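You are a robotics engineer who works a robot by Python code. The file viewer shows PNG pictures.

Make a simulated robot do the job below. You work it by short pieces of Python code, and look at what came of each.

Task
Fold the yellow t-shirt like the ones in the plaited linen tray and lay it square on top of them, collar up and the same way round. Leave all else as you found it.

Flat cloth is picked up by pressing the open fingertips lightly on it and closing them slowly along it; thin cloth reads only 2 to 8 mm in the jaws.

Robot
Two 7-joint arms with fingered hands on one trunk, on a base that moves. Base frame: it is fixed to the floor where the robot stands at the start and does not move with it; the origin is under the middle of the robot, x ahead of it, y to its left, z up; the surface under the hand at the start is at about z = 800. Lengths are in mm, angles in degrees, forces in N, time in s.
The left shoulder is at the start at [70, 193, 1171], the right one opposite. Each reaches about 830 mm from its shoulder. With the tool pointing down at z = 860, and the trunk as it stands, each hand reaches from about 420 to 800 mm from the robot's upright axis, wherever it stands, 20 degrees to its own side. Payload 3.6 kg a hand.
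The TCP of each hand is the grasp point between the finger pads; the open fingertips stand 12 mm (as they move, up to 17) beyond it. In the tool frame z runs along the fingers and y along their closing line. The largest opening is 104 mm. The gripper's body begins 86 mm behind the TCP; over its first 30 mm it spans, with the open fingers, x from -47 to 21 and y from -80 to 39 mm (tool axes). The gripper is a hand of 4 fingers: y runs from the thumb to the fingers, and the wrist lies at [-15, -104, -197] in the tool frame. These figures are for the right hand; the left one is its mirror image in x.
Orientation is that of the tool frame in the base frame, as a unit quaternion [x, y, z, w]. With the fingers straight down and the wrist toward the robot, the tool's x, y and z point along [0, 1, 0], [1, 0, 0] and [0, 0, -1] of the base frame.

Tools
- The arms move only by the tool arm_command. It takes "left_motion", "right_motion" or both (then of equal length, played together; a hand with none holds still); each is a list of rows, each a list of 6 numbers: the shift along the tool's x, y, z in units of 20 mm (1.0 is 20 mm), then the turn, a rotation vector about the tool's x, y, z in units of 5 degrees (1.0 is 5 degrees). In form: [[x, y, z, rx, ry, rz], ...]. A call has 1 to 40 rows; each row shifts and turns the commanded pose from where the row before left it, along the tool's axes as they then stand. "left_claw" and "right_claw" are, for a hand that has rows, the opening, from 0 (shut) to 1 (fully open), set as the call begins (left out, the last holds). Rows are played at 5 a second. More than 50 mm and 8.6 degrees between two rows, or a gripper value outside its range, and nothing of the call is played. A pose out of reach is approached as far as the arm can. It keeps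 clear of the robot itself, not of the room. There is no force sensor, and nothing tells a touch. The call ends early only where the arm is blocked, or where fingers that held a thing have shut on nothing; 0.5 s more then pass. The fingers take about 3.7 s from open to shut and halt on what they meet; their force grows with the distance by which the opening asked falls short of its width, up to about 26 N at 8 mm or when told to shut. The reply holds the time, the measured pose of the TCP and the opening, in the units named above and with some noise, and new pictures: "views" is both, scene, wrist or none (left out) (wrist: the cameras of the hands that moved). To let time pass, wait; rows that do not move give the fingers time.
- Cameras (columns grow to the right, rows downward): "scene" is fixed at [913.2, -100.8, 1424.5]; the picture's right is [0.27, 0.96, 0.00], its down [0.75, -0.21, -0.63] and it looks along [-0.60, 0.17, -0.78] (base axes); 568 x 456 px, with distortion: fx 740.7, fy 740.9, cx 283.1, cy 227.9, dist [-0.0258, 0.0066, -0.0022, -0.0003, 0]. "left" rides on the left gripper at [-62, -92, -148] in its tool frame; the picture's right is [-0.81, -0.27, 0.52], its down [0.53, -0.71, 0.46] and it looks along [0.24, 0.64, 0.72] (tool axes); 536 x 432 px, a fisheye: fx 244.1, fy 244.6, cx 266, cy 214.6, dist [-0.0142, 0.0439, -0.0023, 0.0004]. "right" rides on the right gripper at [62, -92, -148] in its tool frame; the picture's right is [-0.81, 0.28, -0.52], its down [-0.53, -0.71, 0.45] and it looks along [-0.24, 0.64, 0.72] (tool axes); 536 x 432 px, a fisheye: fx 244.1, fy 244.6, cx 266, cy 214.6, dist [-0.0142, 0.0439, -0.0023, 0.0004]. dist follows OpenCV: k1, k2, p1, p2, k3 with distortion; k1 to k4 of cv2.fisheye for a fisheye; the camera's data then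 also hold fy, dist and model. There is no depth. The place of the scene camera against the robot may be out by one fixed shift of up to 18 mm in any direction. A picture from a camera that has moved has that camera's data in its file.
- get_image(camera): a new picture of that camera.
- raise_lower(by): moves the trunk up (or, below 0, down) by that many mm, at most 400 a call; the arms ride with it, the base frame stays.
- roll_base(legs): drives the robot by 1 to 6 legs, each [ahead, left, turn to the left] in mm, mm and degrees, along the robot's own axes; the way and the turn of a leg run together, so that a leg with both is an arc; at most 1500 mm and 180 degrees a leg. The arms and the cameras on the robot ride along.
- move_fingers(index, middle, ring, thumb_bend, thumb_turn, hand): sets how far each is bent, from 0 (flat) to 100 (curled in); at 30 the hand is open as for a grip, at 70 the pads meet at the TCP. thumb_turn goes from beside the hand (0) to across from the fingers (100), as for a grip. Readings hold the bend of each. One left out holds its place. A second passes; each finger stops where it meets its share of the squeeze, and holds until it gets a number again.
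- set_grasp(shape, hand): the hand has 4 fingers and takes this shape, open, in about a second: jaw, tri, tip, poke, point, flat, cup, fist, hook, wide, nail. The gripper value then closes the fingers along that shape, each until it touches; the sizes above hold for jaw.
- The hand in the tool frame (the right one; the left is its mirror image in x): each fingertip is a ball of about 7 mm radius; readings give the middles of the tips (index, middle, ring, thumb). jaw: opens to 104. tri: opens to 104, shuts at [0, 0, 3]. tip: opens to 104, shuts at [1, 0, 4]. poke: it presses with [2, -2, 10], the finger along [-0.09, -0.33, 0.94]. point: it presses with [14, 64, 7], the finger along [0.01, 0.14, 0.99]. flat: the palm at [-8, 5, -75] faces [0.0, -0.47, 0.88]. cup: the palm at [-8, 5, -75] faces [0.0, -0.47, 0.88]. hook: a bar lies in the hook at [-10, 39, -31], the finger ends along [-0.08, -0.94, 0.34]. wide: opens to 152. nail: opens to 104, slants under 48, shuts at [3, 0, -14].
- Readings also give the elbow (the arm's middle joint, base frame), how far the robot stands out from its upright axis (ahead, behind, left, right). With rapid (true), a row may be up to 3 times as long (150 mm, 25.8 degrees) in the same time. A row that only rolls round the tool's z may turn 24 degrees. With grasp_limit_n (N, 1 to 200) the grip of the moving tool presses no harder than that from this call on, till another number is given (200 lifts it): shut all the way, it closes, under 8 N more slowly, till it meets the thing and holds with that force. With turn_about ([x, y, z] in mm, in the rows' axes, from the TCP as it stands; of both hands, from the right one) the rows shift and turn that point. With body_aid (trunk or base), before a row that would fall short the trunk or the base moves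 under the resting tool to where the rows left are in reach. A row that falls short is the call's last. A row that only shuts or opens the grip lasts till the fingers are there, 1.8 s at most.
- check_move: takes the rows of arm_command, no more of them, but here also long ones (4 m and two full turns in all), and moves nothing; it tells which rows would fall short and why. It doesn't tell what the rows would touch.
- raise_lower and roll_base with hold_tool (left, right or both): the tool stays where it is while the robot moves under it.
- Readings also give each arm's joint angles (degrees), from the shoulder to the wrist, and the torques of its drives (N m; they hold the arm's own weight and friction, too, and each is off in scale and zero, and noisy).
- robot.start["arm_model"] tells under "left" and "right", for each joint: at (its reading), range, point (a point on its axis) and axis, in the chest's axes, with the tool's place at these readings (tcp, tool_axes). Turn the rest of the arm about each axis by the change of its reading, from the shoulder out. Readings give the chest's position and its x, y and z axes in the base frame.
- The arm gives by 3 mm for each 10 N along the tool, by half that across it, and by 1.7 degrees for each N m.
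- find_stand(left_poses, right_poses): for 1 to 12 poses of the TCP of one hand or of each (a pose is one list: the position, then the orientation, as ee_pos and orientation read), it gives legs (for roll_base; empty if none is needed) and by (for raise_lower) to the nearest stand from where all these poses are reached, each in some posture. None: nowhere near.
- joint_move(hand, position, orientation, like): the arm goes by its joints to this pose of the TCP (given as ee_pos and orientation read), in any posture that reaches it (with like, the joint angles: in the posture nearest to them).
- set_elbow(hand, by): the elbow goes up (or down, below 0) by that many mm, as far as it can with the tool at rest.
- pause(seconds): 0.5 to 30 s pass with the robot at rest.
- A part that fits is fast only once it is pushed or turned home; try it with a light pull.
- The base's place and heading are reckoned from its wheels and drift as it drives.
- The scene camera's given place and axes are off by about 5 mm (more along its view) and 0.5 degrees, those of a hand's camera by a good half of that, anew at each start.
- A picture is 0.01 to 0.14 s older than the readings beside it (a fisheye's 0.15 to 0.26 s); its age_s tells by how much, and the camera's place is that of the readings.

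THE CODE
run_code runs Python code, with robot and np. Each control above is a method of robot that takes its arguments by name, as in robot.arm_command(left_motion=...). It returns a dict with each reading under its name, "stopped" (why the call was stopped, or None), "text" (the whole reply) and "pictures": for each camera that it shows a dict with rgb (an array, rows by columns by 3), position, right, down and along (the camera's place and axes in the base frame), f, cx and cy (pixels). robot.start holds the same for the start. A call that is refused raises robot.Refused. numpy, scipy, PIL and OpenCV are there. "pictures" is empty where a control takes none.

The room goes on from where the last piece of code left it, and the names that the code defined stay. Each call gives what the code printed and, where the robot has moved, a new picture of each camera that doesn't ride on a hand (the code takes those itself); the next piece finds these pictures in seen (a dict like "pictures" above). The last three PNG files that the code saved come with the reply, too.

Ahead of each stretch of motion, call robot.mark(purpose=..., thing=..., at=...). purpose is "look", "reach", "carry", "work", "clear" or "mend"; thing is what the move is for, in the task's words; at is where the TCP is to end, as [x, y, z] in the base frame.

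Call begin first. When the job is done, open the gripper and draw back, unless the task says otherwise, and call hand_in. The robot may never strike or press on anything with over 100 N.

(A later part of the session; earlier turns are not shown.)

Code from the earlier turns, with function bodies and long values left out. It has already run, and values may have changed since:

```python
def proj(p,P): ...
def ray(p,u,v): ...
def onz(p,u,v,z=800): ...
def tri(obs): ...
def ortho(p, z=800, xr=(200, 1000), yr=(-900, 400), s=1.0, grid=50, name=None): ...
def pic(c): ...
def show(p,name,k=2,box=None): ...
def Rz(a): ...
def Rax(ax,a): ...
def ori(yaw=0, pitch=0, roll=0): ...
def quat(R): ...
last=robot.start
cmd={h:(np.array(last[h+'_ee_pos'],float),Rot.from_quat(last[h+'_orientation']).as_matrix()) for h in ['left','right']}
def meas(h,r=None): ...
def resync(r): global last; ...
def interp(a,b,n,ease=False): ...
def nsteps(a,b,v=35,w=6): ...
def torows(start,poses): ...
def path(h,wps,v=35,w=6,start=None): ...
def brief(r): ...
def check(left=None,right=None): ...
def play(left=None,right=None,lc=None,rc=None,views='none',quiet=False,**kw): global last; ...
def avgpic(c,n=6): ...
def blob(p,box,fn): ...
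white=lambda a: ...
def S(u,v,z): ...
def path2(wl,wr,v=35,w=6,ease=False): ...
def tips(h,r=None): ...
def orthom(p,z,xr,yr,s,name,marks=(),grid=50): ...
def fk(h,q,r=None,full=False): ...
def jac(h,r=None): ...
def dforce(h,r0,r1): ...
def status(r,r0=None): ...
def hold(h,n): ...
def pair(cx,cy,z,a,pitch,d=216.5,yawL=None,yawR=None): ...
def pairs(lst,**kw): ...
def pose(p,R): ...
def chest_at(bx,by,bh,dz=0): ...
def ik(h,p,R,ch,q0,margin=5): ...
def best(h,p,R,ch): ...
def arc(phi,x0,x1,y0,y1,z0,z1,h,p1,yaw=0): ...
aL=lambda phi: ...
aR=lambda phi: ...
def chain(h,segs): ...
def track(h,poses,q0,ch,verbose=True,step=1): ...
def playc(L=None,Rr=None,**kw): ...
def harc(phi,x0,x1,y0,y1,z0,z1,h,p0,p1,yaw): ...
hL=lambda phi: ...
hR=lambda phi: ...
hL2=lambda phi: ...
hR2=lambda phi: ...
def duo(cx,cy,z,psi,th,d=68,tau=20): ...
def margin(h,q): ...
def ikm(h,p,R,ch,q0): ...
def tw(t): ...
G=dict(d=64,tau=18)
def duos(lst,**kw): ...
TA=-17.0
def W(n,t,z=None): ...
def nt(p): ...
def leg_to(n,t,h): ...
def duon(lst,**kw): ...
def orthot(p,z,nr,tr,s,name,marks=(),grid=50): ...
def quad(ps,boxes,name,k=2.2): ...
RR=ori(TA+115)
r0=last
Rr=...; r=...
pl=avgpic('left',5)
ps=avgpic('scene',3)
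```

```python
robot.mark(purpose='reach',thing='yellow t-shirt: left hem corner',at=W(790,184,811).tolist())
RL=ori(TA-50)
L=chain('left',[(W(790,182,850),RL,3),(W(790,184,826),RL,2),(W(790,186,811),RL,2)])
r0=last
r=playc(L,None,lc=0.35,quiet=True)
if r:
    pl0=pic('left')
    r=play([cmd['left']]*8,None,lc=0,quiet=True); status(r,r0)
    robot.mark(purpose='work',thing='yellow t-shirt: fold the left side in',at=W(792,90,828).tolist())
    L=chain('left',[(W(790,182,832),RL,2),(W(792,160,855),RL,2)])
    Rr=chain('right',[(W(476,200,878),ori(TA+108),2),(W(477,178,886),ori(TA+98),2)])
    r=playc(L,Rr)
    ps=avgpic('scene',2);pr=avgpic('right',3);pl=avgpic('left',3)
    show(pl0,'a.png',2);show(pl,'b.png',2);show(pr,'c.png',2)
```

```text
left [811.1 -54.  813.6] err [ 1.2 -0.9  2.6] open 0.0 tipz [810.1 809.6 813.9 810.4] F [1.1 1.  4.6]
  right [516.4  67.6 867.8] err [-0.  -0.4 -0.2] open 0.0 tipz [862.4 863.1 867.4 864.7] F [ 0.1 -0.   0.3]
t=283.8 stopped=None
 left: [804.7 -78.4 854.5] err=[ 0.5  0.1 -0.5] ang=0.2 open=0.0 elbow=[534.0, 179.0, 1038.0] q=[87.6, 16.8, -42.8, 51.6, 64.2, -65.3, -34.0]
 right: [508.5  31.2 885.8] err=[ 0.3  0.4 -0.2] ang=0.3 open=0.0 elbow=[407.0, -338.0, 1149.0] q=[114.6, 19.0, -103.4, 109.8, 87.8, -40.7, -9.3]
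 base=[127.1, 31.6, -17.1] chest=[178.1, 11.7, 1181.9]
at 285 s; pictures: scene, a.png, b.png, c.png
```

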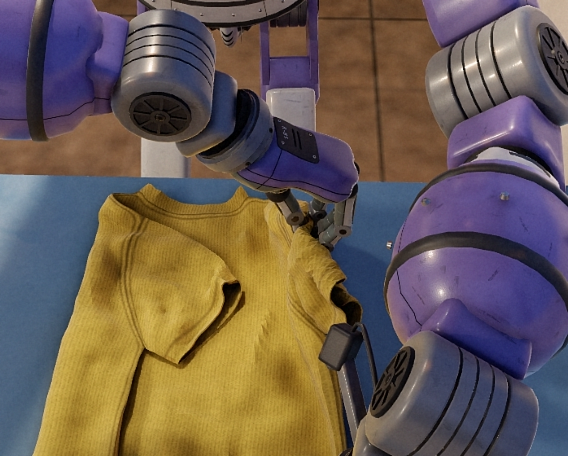

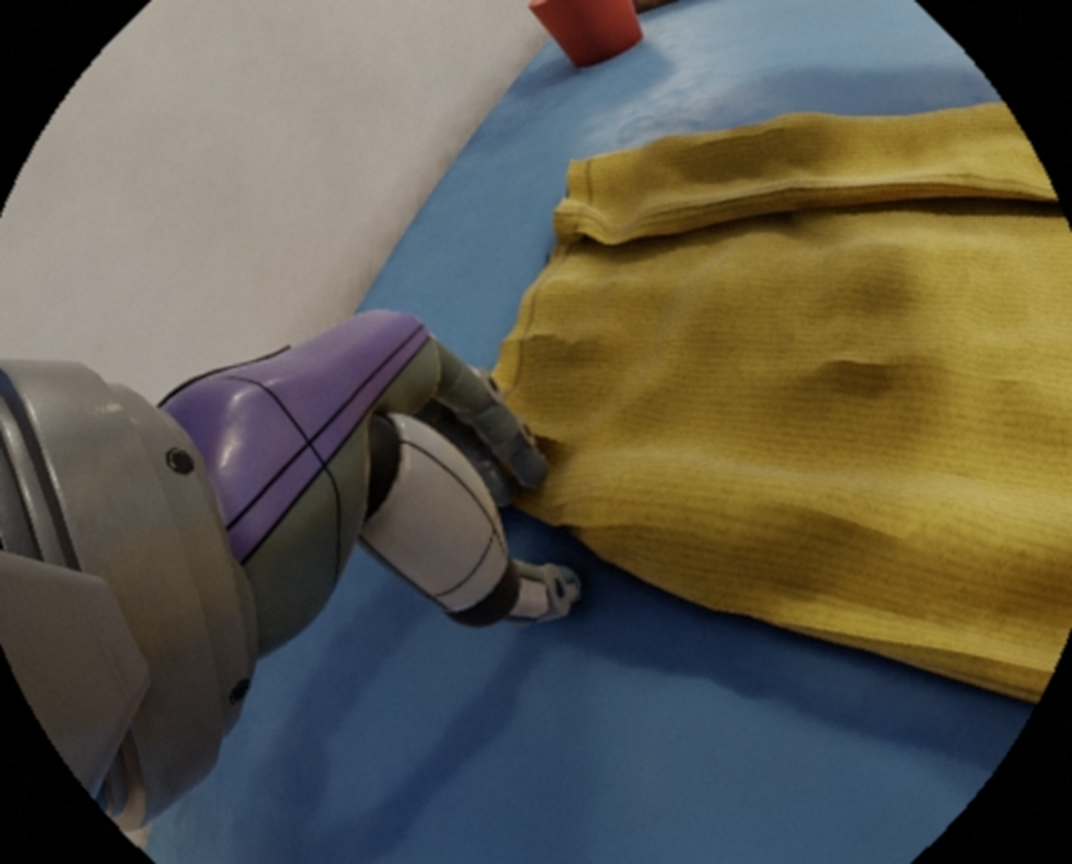

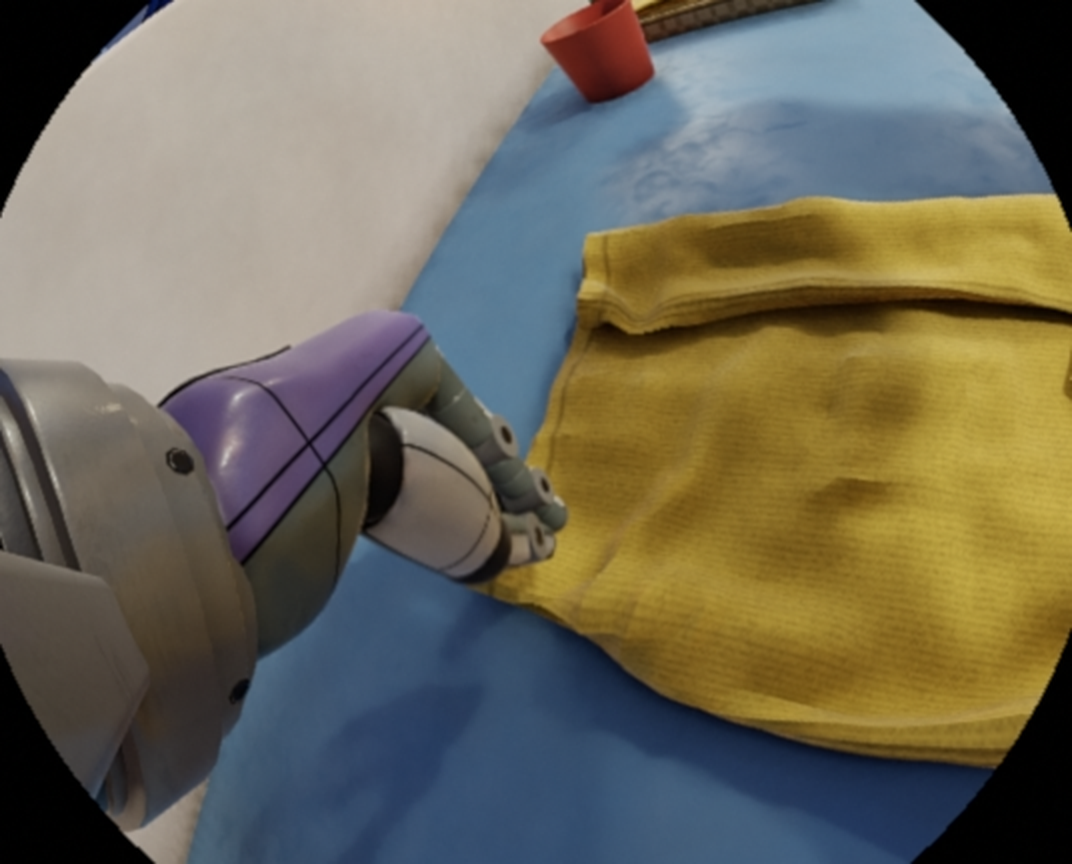

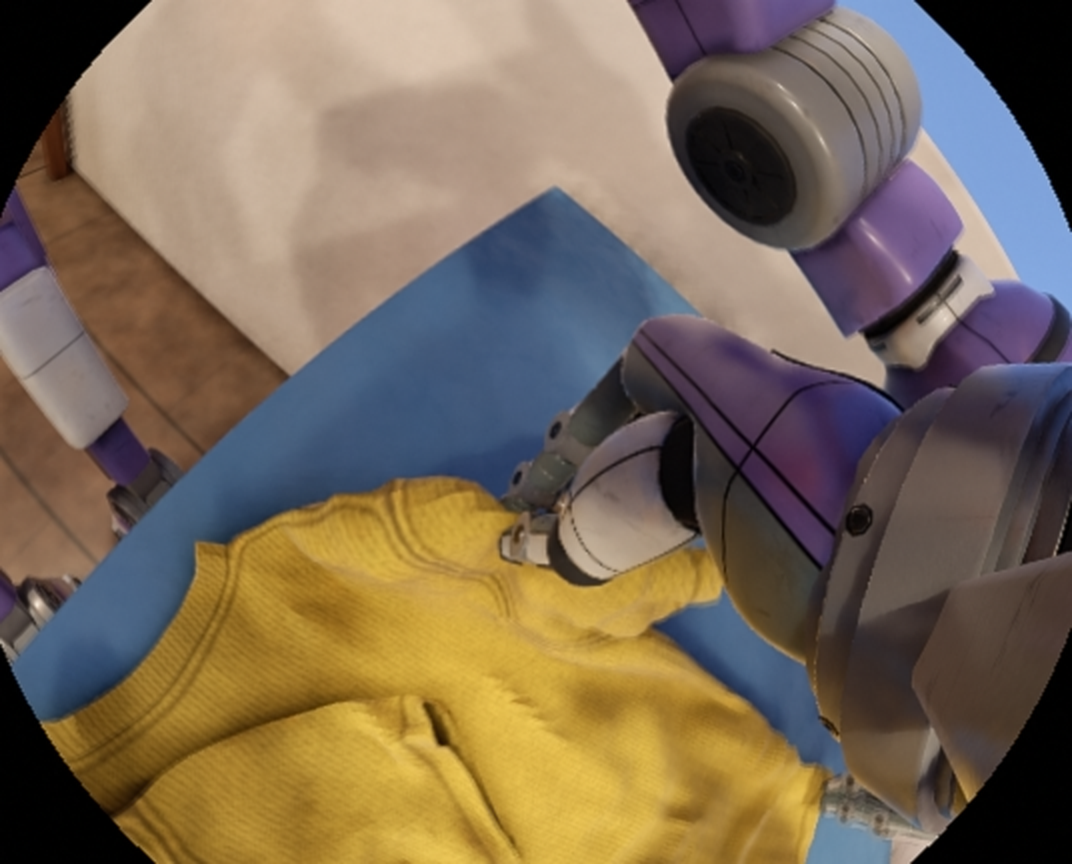

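```python
orthot(pl,805,(600,900),(50,300),3.2,'a.png',grid=25)
orthot(pr,805,(600,900),(50,300),3.2,'b.png',grid=25)
show(ps,'c.png',6,(250,190,410,380))
```

```text
at 285 s; pictures: a.png, b.png, c.png
```

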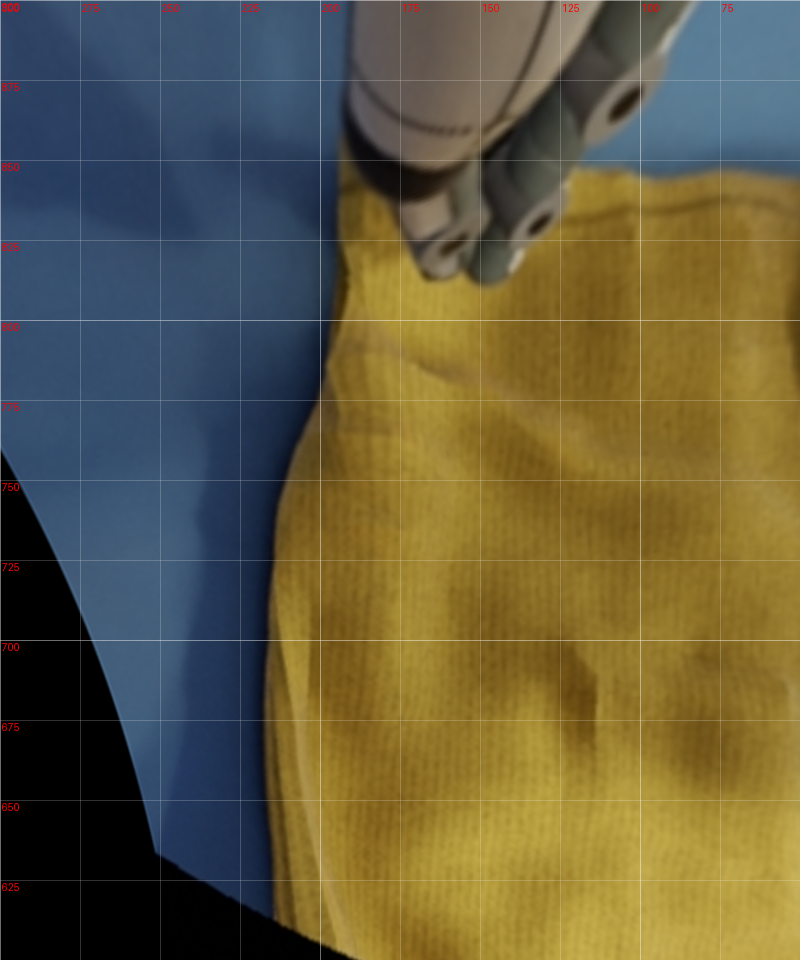

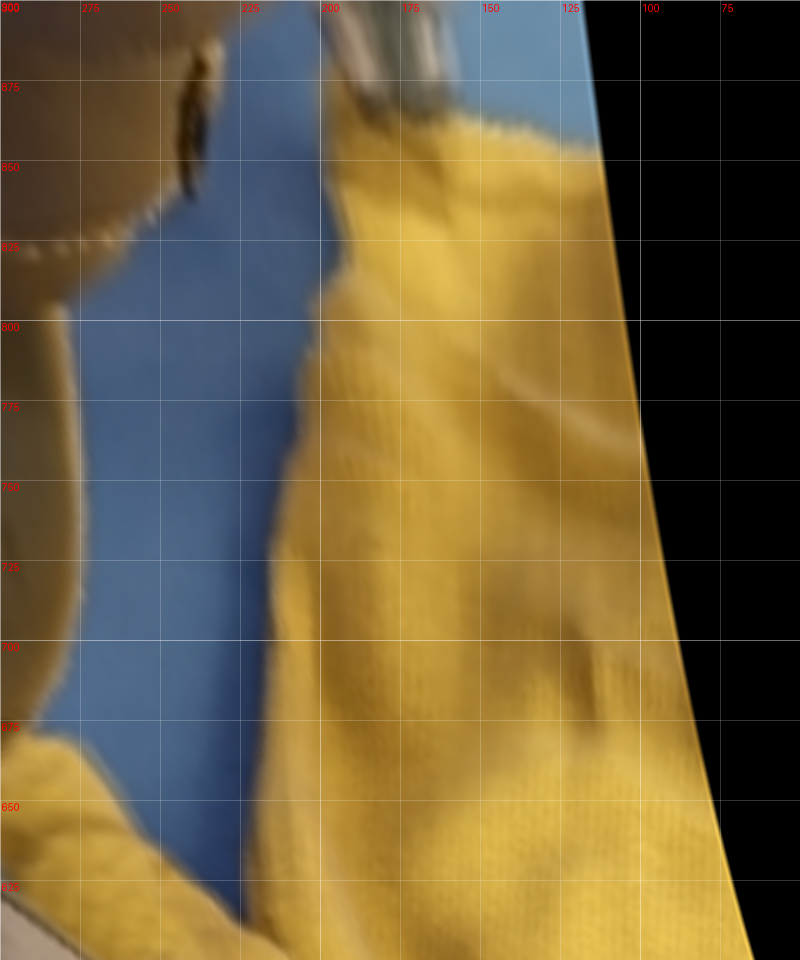

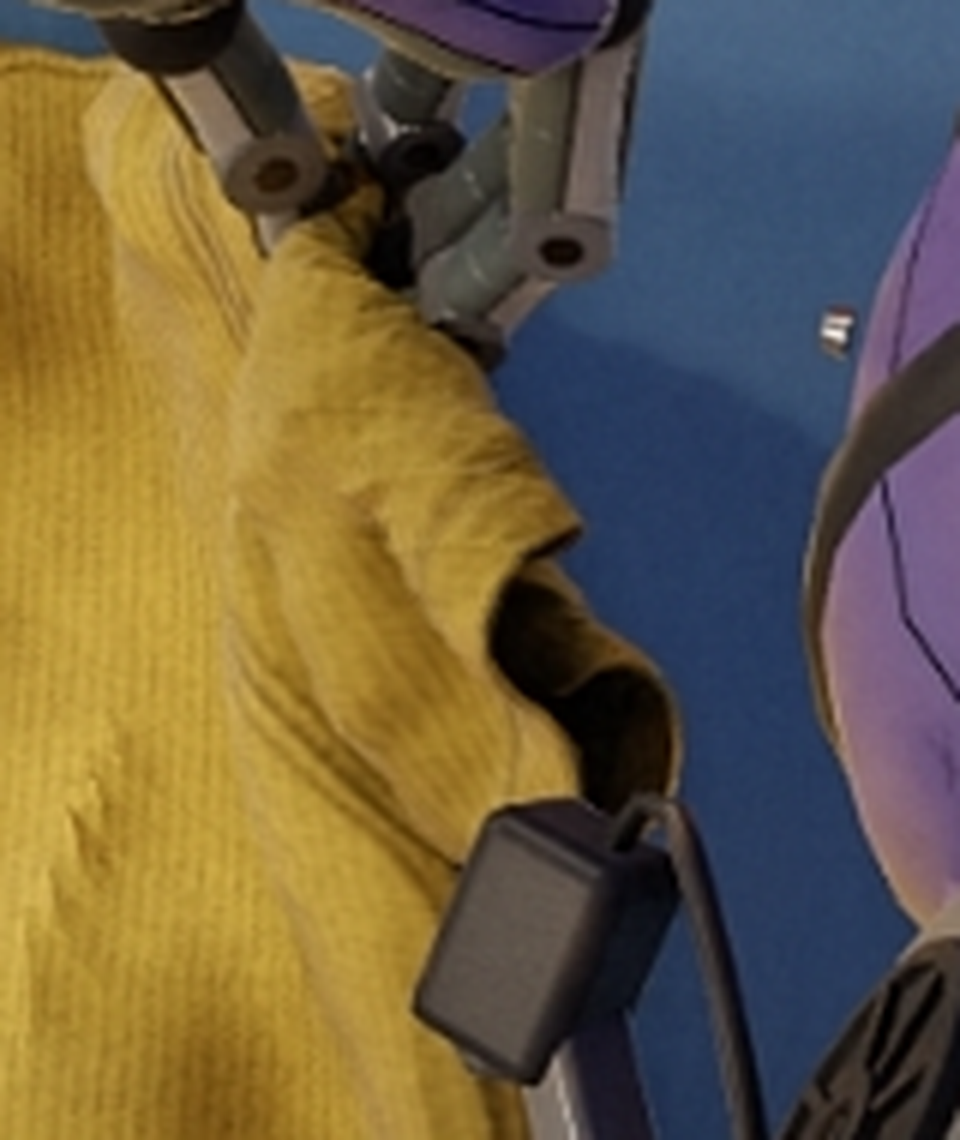

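```python
robot.mark(purpose='mend',thing='yellow t-shirt: left hem corner, after the missed pinch',at=W(808,183,811).tolist())
RL=ori(TA-50)
L=chain('left',[(W(806,180,842),RL,4),(W(808,183,826),RL,2),(W(808,183,811),RL,2)])
r0=last
r=playc(L,None,lc=0.43,quiet=True)
if r:
    print(r['left_opening'])
    r=play([cmd['left']]*9,None,lc=0,quiet=True); status(r,r0)
    robot.mark(purpose='work',thing='yellow t-shirt: fold the left side in',at=W(810,90,828).tolist())
    L=chain('left',[(W(808,180,832),RL,2),(W(809,160,852),RL,2)])
    r=playc(L,None)
    pl=avgpic('left',3)
    show(pl,'b.png',2)
```

```text
44.1
  left [827.3 -62.8 814.7] err [ 1.1 -1.6  3.7] open 0.0 tipz [809.5 810.5 814.4 810.1] F [ 1.  -2.   5.1]
  right [507.8  30.7 886.1] err [-0.4 -0.1  0.1] open 0.0 tipz [880.7 881.4 885.8 883.5] F [ 0.6  2.  -1.7]
t=292.6 stopped=None
 left: [820.4 -83.7 852.2] err=[-0.  -0.2  0.2] ang=0.2 open=0.0 elbow=[540.0, 157.0, 1055.0] q=[91.6, 13.4, -44.2, 41.1, 66.9, -63.0, -39.4]
 right: [508.2  30.7 885.9] err=[ 0.  -0.1 -0.1] ang=0.1 open=0.0 elbow=[407.0, -339.0, 1149.0] q=[114.7, 19.1, -103.4, 110.0, 87.5, -40.7, -8.7]
 base=[127.1, 31.6, -17.1] chest=[178.0, 11.5, 1181.7]
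at 293 s; pictures: scene, b.png
```

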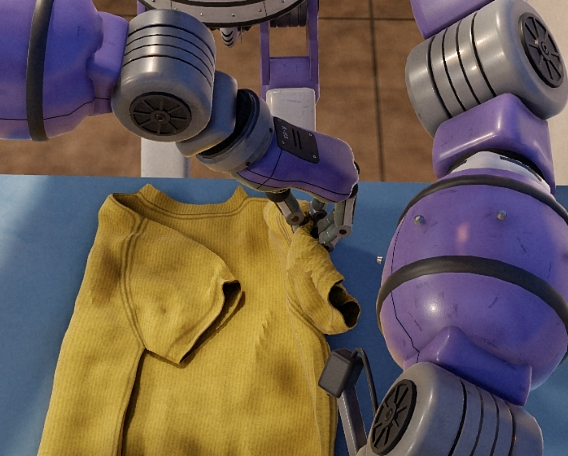

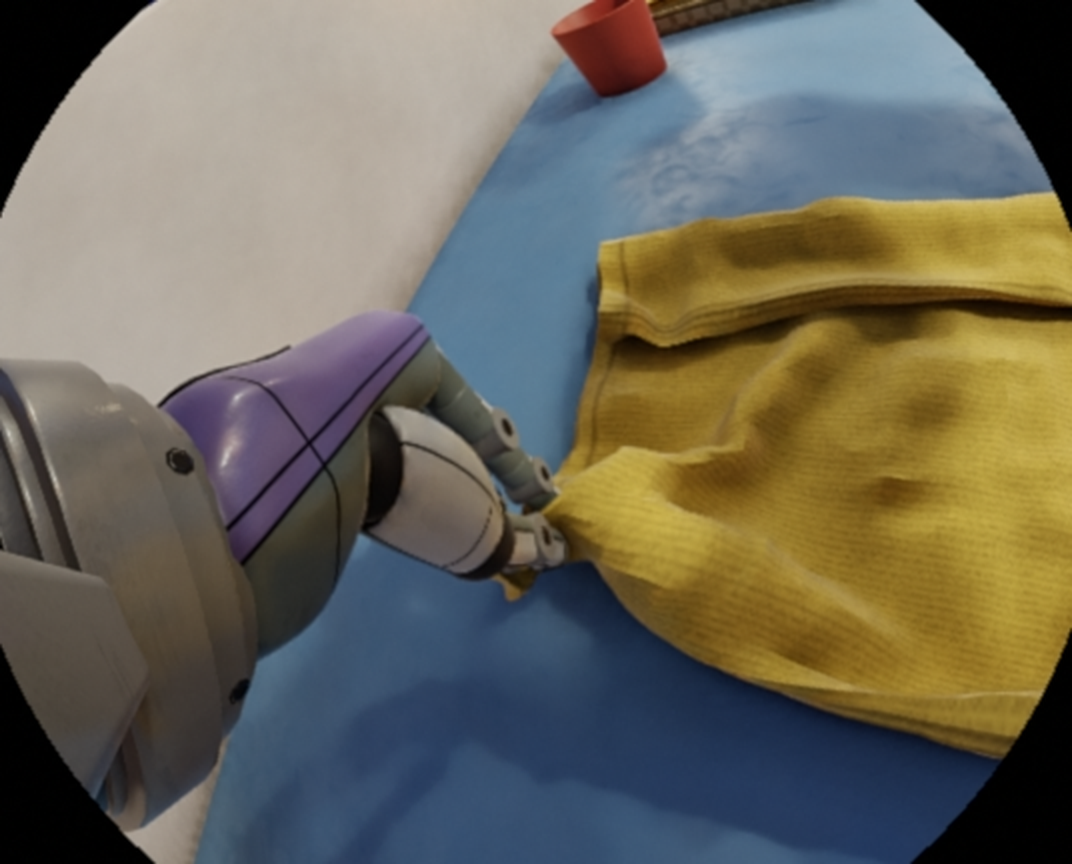

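```python
RL=ori(TA-50)
L=chain('left',[(W(815,132,864),RL,3),(W(816,104,852),RL,3)])
Rr=chain('right',[(W(472,140,892),ori(TA+74),3),(W(471,98,872),ori(TA+50),3)])
r=playc(L,Rr)
ps=pic('scene');pl=avgpic('left',3);pr=avgpic('right',3)
orthot(ps,808,(320,700),(-150,300),2.2,'a.png')
orthot(pl,806,(550,900),(-150,300),2.2,'b.png')
orthot(pr,808,(320,700),(-150,300),2.2,'c.png')
```

```text
t=294.5 stopped=None
 left: [ 810.9 -139.4  851.3] err=[ 0.1 -0.3 -0.7] ang=0.2 open=0.0 elbow=[536.0, 111.0, 1068.0] q=[94.8, 5.1, -45.1, 32.4, 64.6, -59.8, -38.5]
 right: [479.4 -44.  871.9] err=[ 0.3 -0.  -0.1] ang=0.3 open=0.0 elbow=[354.0, -397.0, 1109.0] q=[106.1, 33.2, -102.2, 134.4, 36.9, -63.7, 63.1]
 base=[127.1, 31.6, -17.1] chest=[178.2, 11.6, 1181.0]
at 295 s; pictures: scene, a.png, b.png, c.png
```

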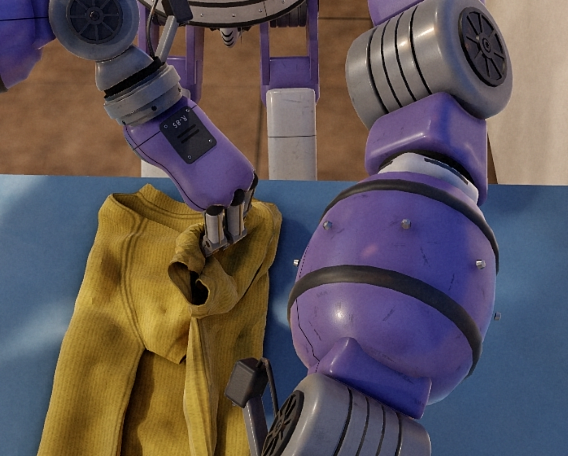

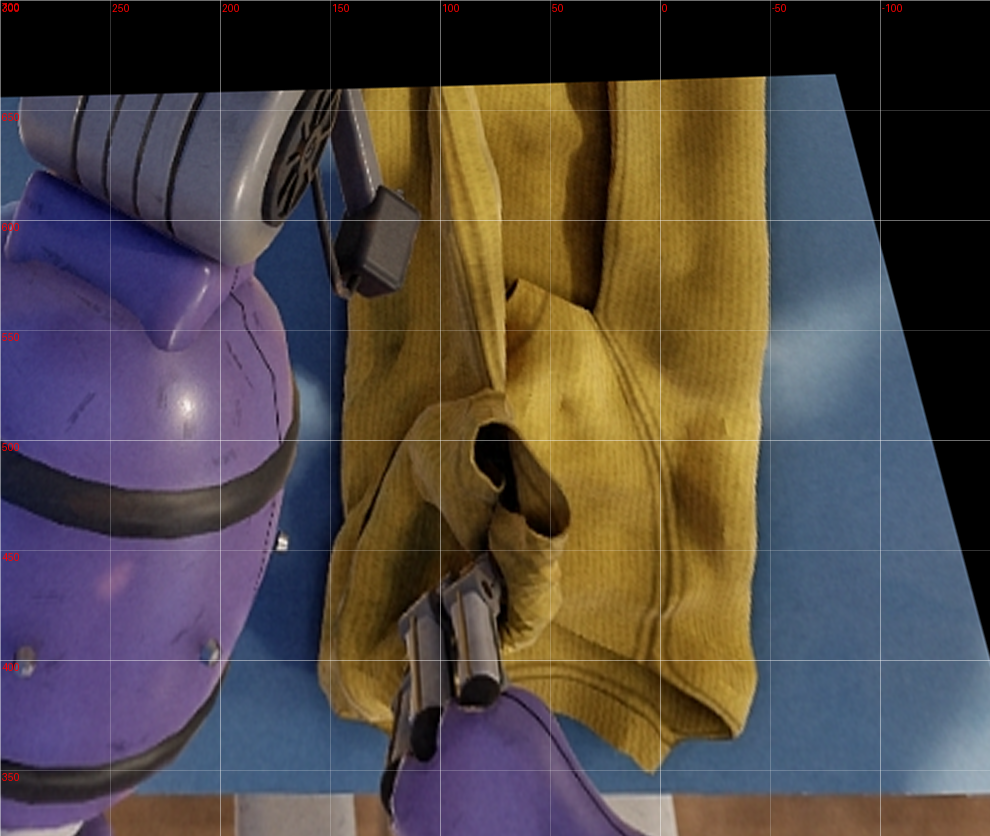

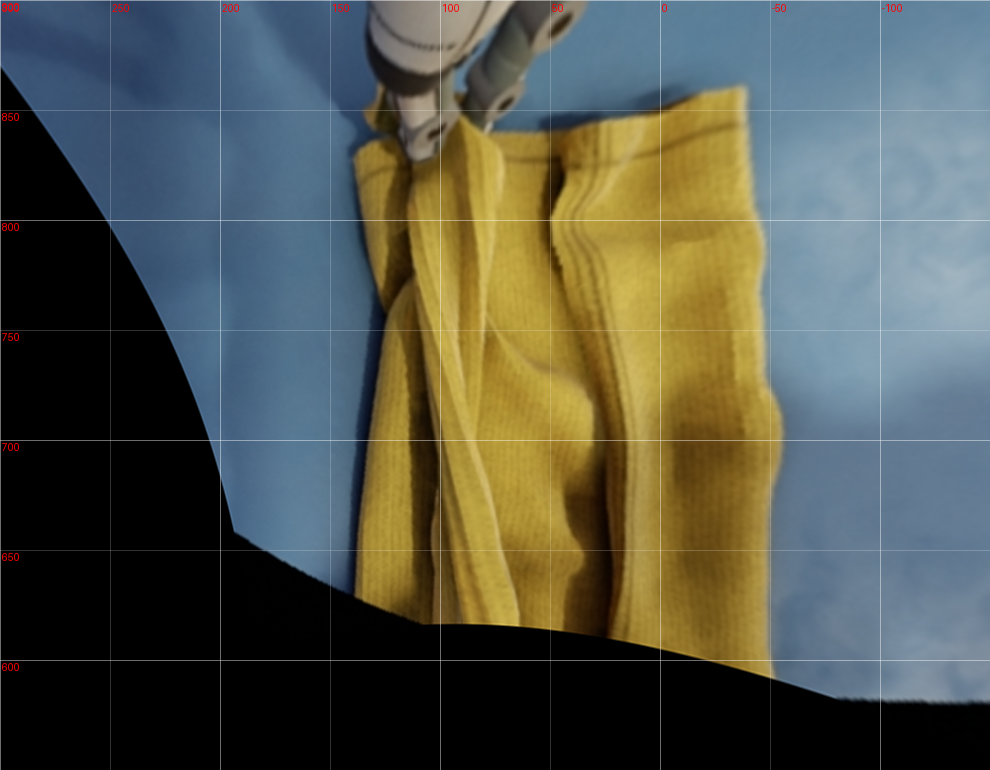

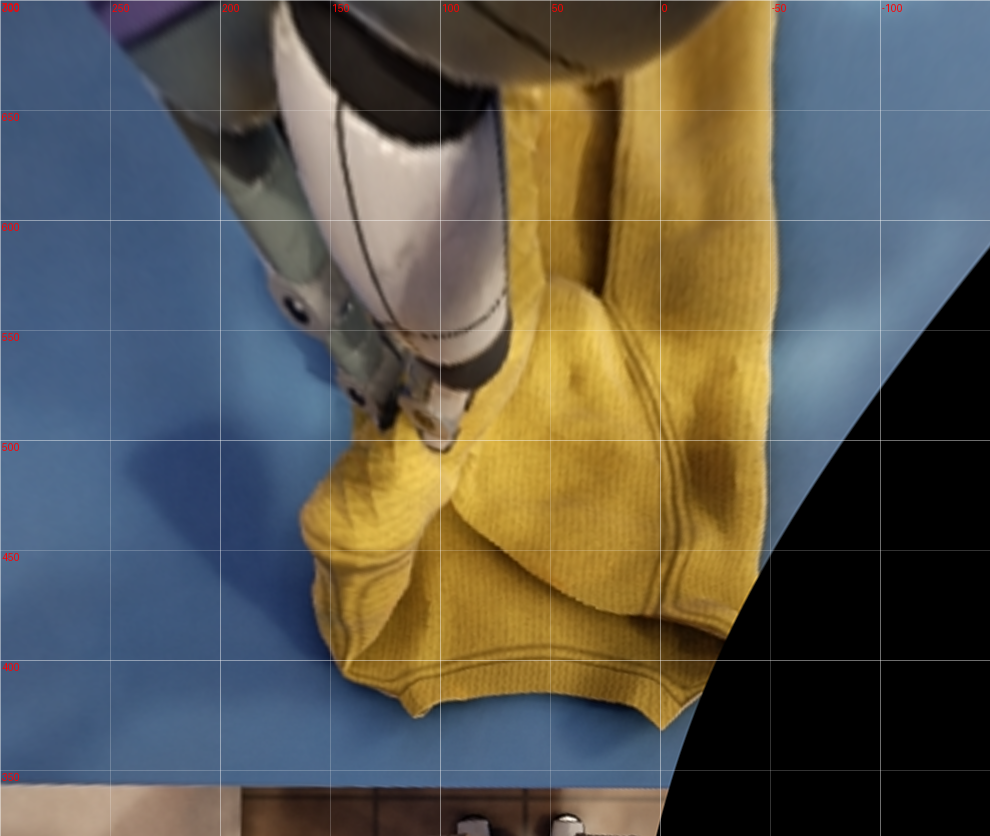

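```python
RL=ori(TA-50)
L=chain('left',[(W(814,118,842),RL,2),(W(813,114,826),RL,3)])
Rr=chain('right',[(W(472,90,854),ori(TA+42),2),(W(473,78,830),ori(TA+34),3)])
r=playc(L,Rr)
ps=pic('scene');pl=avgpic('left',3);pr=avgpic('right',3)
orthot(ps,808,(320,700),(-150,300),2.2,'a.png')
orthot(pl,806,(550,900),(-150,300),2.2,'b.png')
orthot(pr,808,(320,700),(-150,300),2.2,'c.png')
```

```text
t=296.0 stopped=None
 left: [ 811.2 -128.8  825.6] err=[ 0.4 -0.1 -0.4] ang=0.2 open=0.0 elbow=[533.0, 112.0, 1059.0] q=[93.0, 5.1, -44.1, 30.0, 65.2, -57.6, -42.2]
 right: [475.7 -64.4 829.5] err=[ 0.6 -0.7 -0.5] ang=0.1 open=0.0 elbow=[340.0, -393.0, 1065.0] q=[96.5, 33.2, -103.2, 133.8, 23.7, -74.4, 76.6]
 base=[127.1, 31.6, -17.1] chest=[178.2, 11.4, 1181.0]
at 296 s; pictures: scene, a.png, b.png, c.png
```

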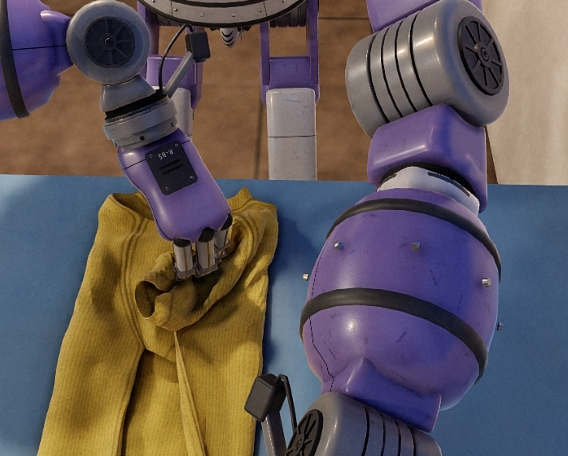

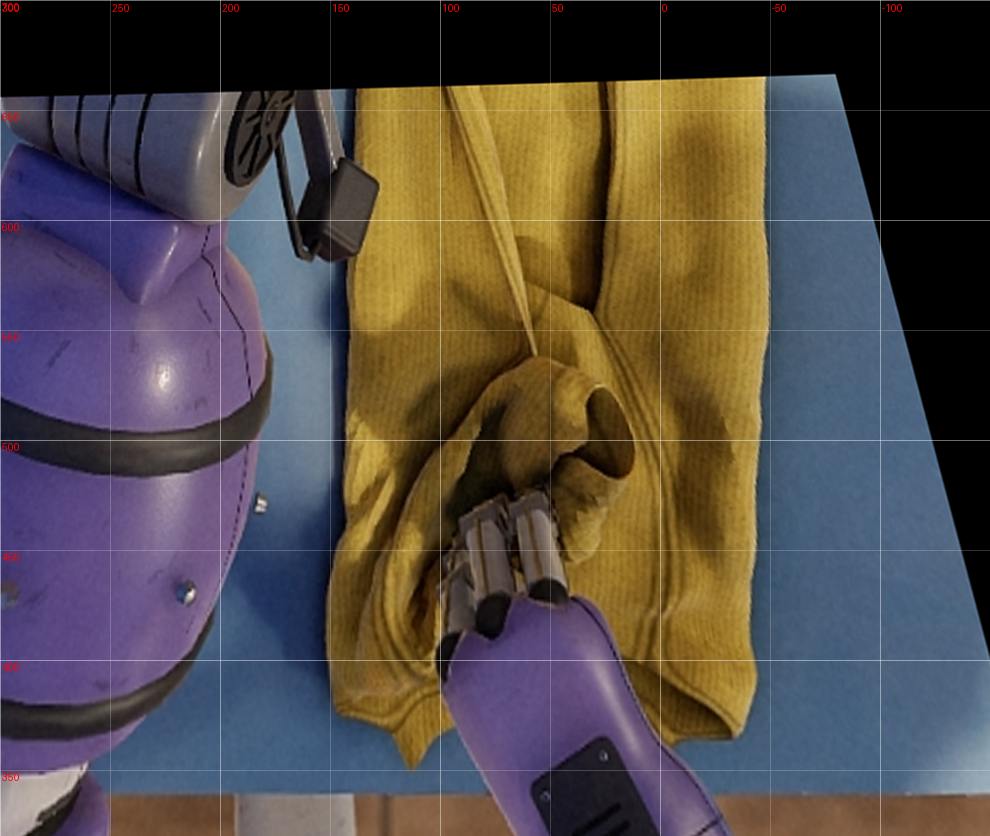

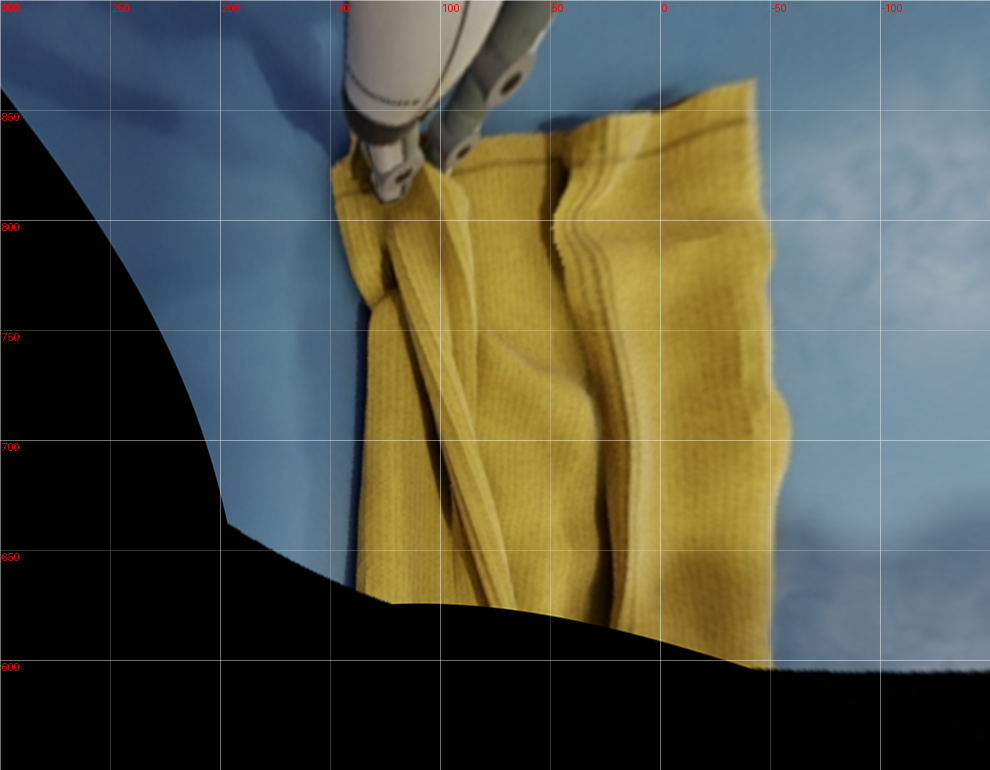

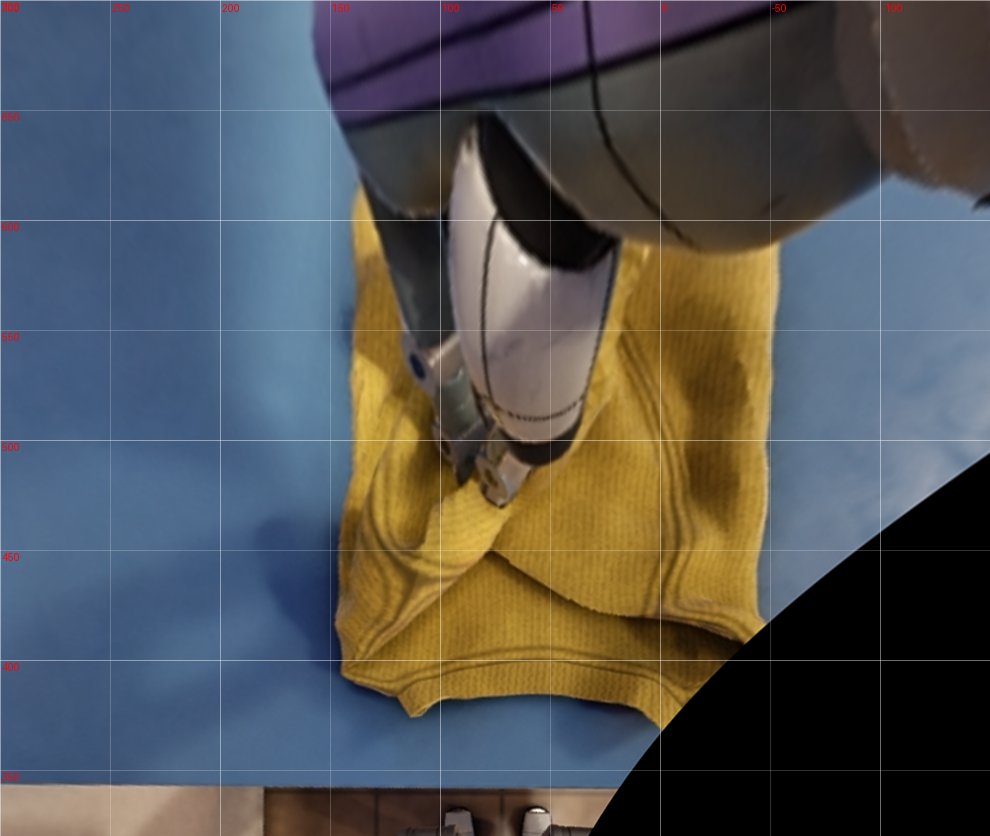

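```python
RR=cmd['right'][1]
robot.mark(purpose='work',thing='yellow t-shirt: smooth the left flap',at=W(829,112,826).tolist())
Rr=chain('right',[(W(473,78,830),RR,3),(W(482,52,832),RR,2),(W(490,22,842),RR,2),(W(498,0,895),ori(TA+48,0),3)])
L=chain('left',[(W(813,114,826),cmd['left'][1],6),(W(829,112,827),ori(TA-42,8),4)])
r=playc(L,Rr,rc=0.3)
ps=avgpic('scene',3);pl=avgpic('left',3);pr=avgpic('right',3)
orthot(ps,808,(320,700),(-150,300),2.2,'a.png')
orthot(pl,806,(550,900),(-150,300),2.2,'b.png')
orthot(pr,808,(320,700),(-150,300),2.2,'c.png')
```

```text
t=299.3 stopped=None
 left: [ 825.7 -135.2  826.9] err=[ 0.2  0.1 -0.1] ang=0.5 open=0.0 elbow=[526.0, 135.0, 1034.0] q=[87.4, 8.6, -42.7, 39.6, 62.3, -49.3, -32.7]
 right: [ 476.2 -146.   895.3] err=[-0.  -0.4  0.3] ang=0.1 open=31.5 elbow=[263.0, -464.0, 1149.0] q=[113.0, 54.5, -104.2, 138.1, 47.1, -52.5, 48.9]
 base=[127.1, 31.6, -17.1] chest=[177.8, 11.6, 1182.5]
at 299 s; pictures: scene, a.png, b.png, c.png
```

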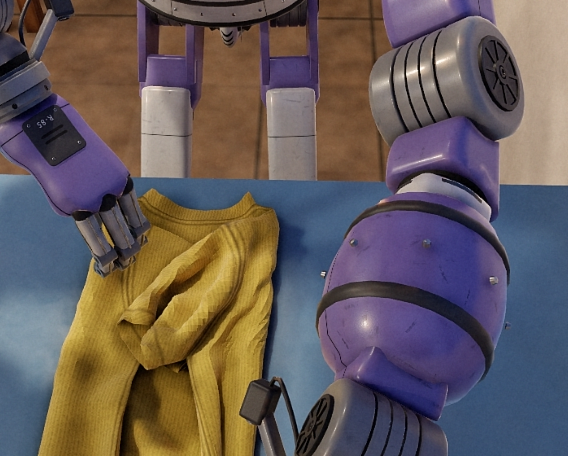

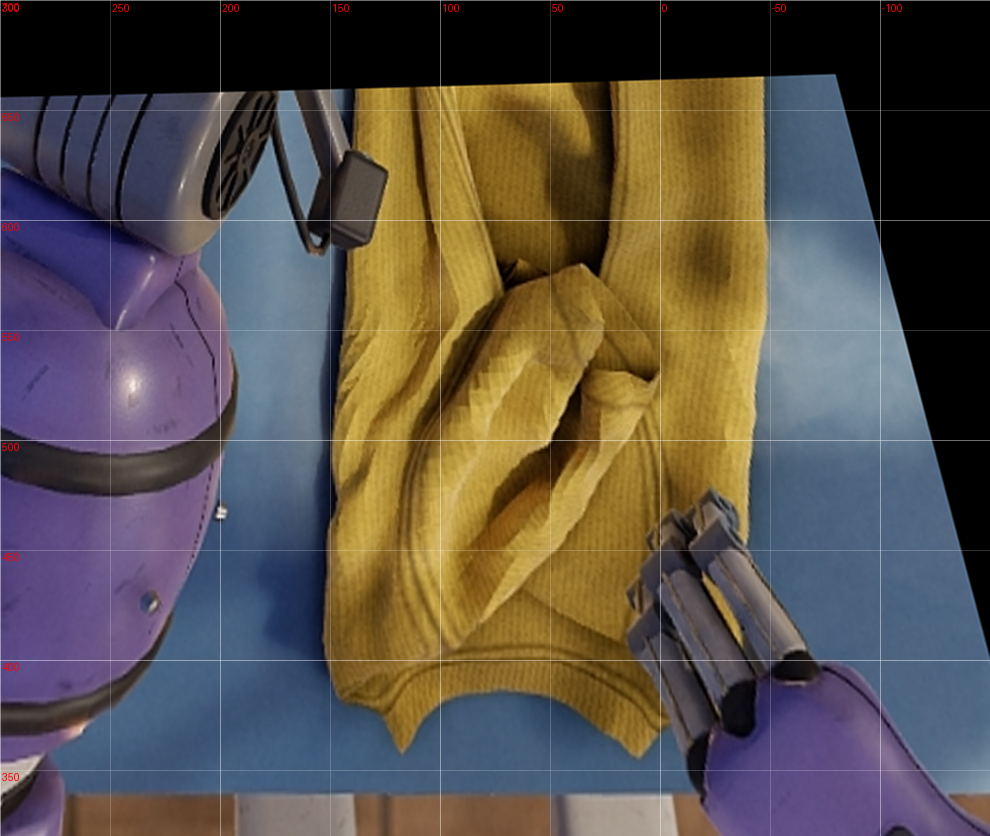

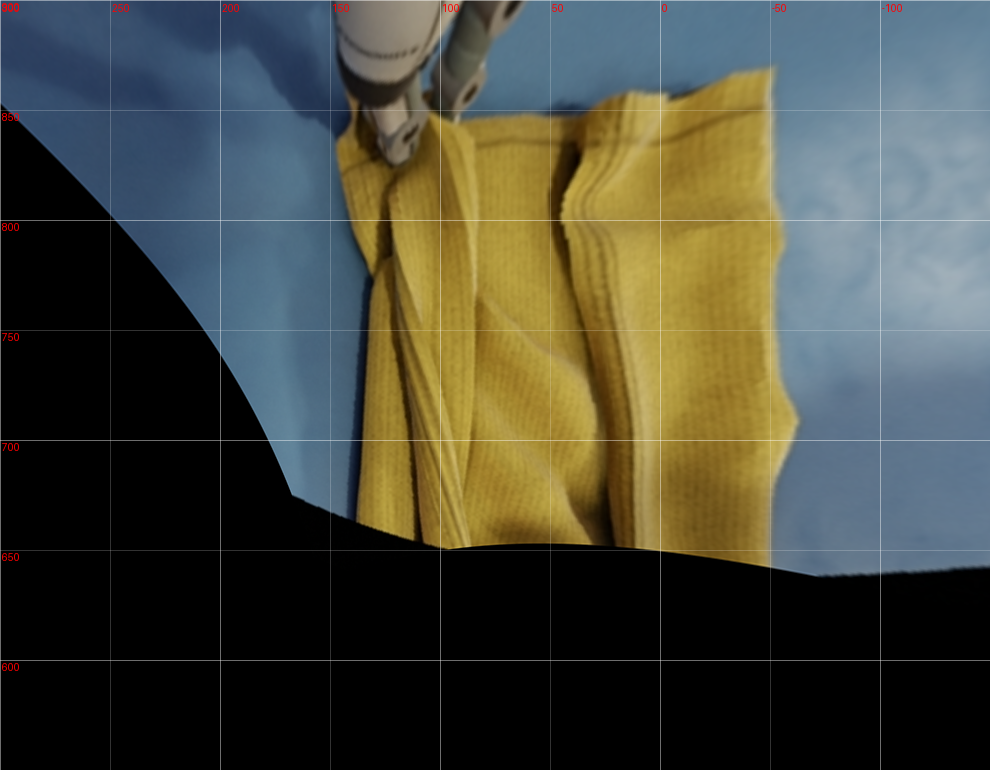

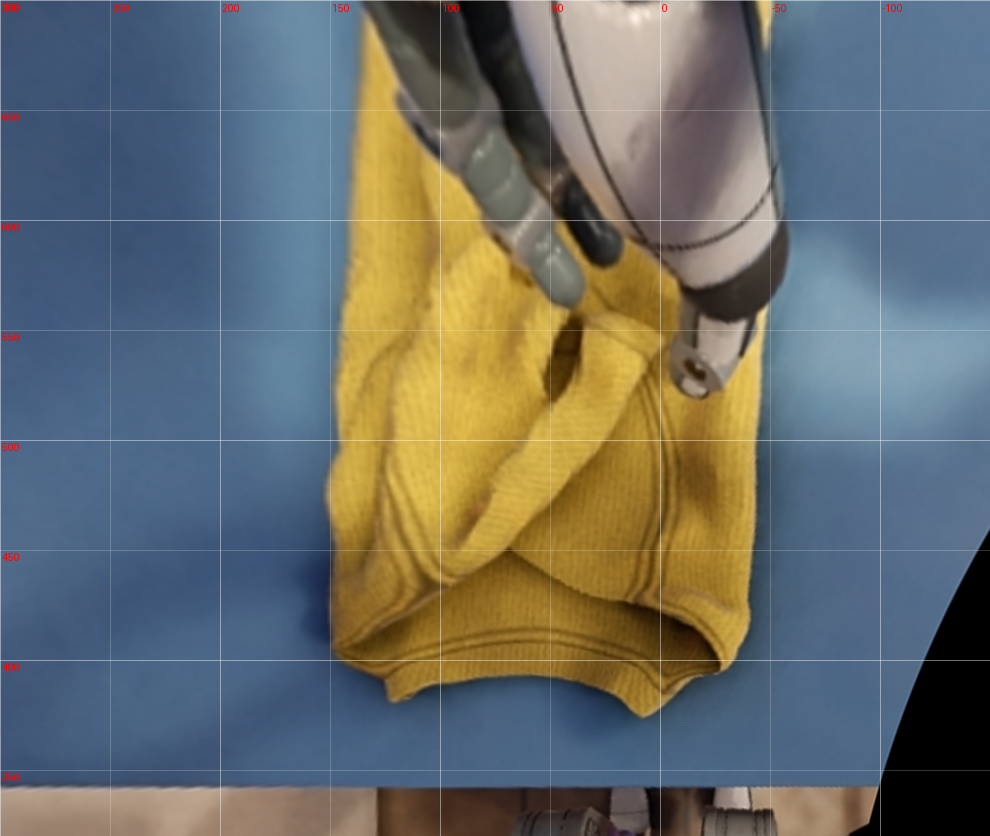

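```python
RL=cmd['left'][1]
l,r_=duo(*W(822,47),875,TA,6,**G)
L=chain('left',[(W(829,112,827),RL,3),(W(826,88,827),RL,2),(W(818,66,836),ori(TA-38,10),2),(W(818,90,872),ori(TA-28,8),3),(l[0],l[1],4)])
Rr=chain('right',[(W(560,-45,900),ori(TA+42,4),4),(W(700,-70,895),ori(TA+30,6),5),(r_[0],r_[1],5)])
print(len(L),len(Rr))
robot.mark(purpose='reach',thing='yellow t-shirt: both hem corners',at=W(828,111,813).tolist())
r=playc(L,Rr,lc=0.38,rc=0.41)
pl=avgpic('left',4);pr=avgpic('right',4);ps=avgpic('scene',2)
orthot(pl,807,(600,900),(-120,220),3,'a.png',grid=25)
orthot(pr,807,(600,900),(-120,220),3,'b.png',grid=25)
orthot(ps,808,(320,700),(-150,300),2.2,'c.png')
```

```text
14 14
t=302.5 stopped=None
 left: [ 818.9 -134.2  875.1] err=[ 0.4 -0.   0.1] ang=0.4 open=39.5 elbow=[526.0, 153.0, 1025.0] q=[86.0, 12.2, -47.8, 62.4, 32.4, -60.4, 17.3]
 right: [ 781.2 -256.7  875.4] err=[ 0.1 -0.1  0.4] ang=0.3 open=41.4 elbow=[393.0, -357.0, 1133.0] q=[111.3, 23.4, -100.4, 64.5, 62.4, -39.6, 38.8]
 base=[127.1, 31.6, -17.1] chest=[178.1, 11.6, 1181.5]
at 302 s; pictures: scene, a.png, b.png, c.png
```

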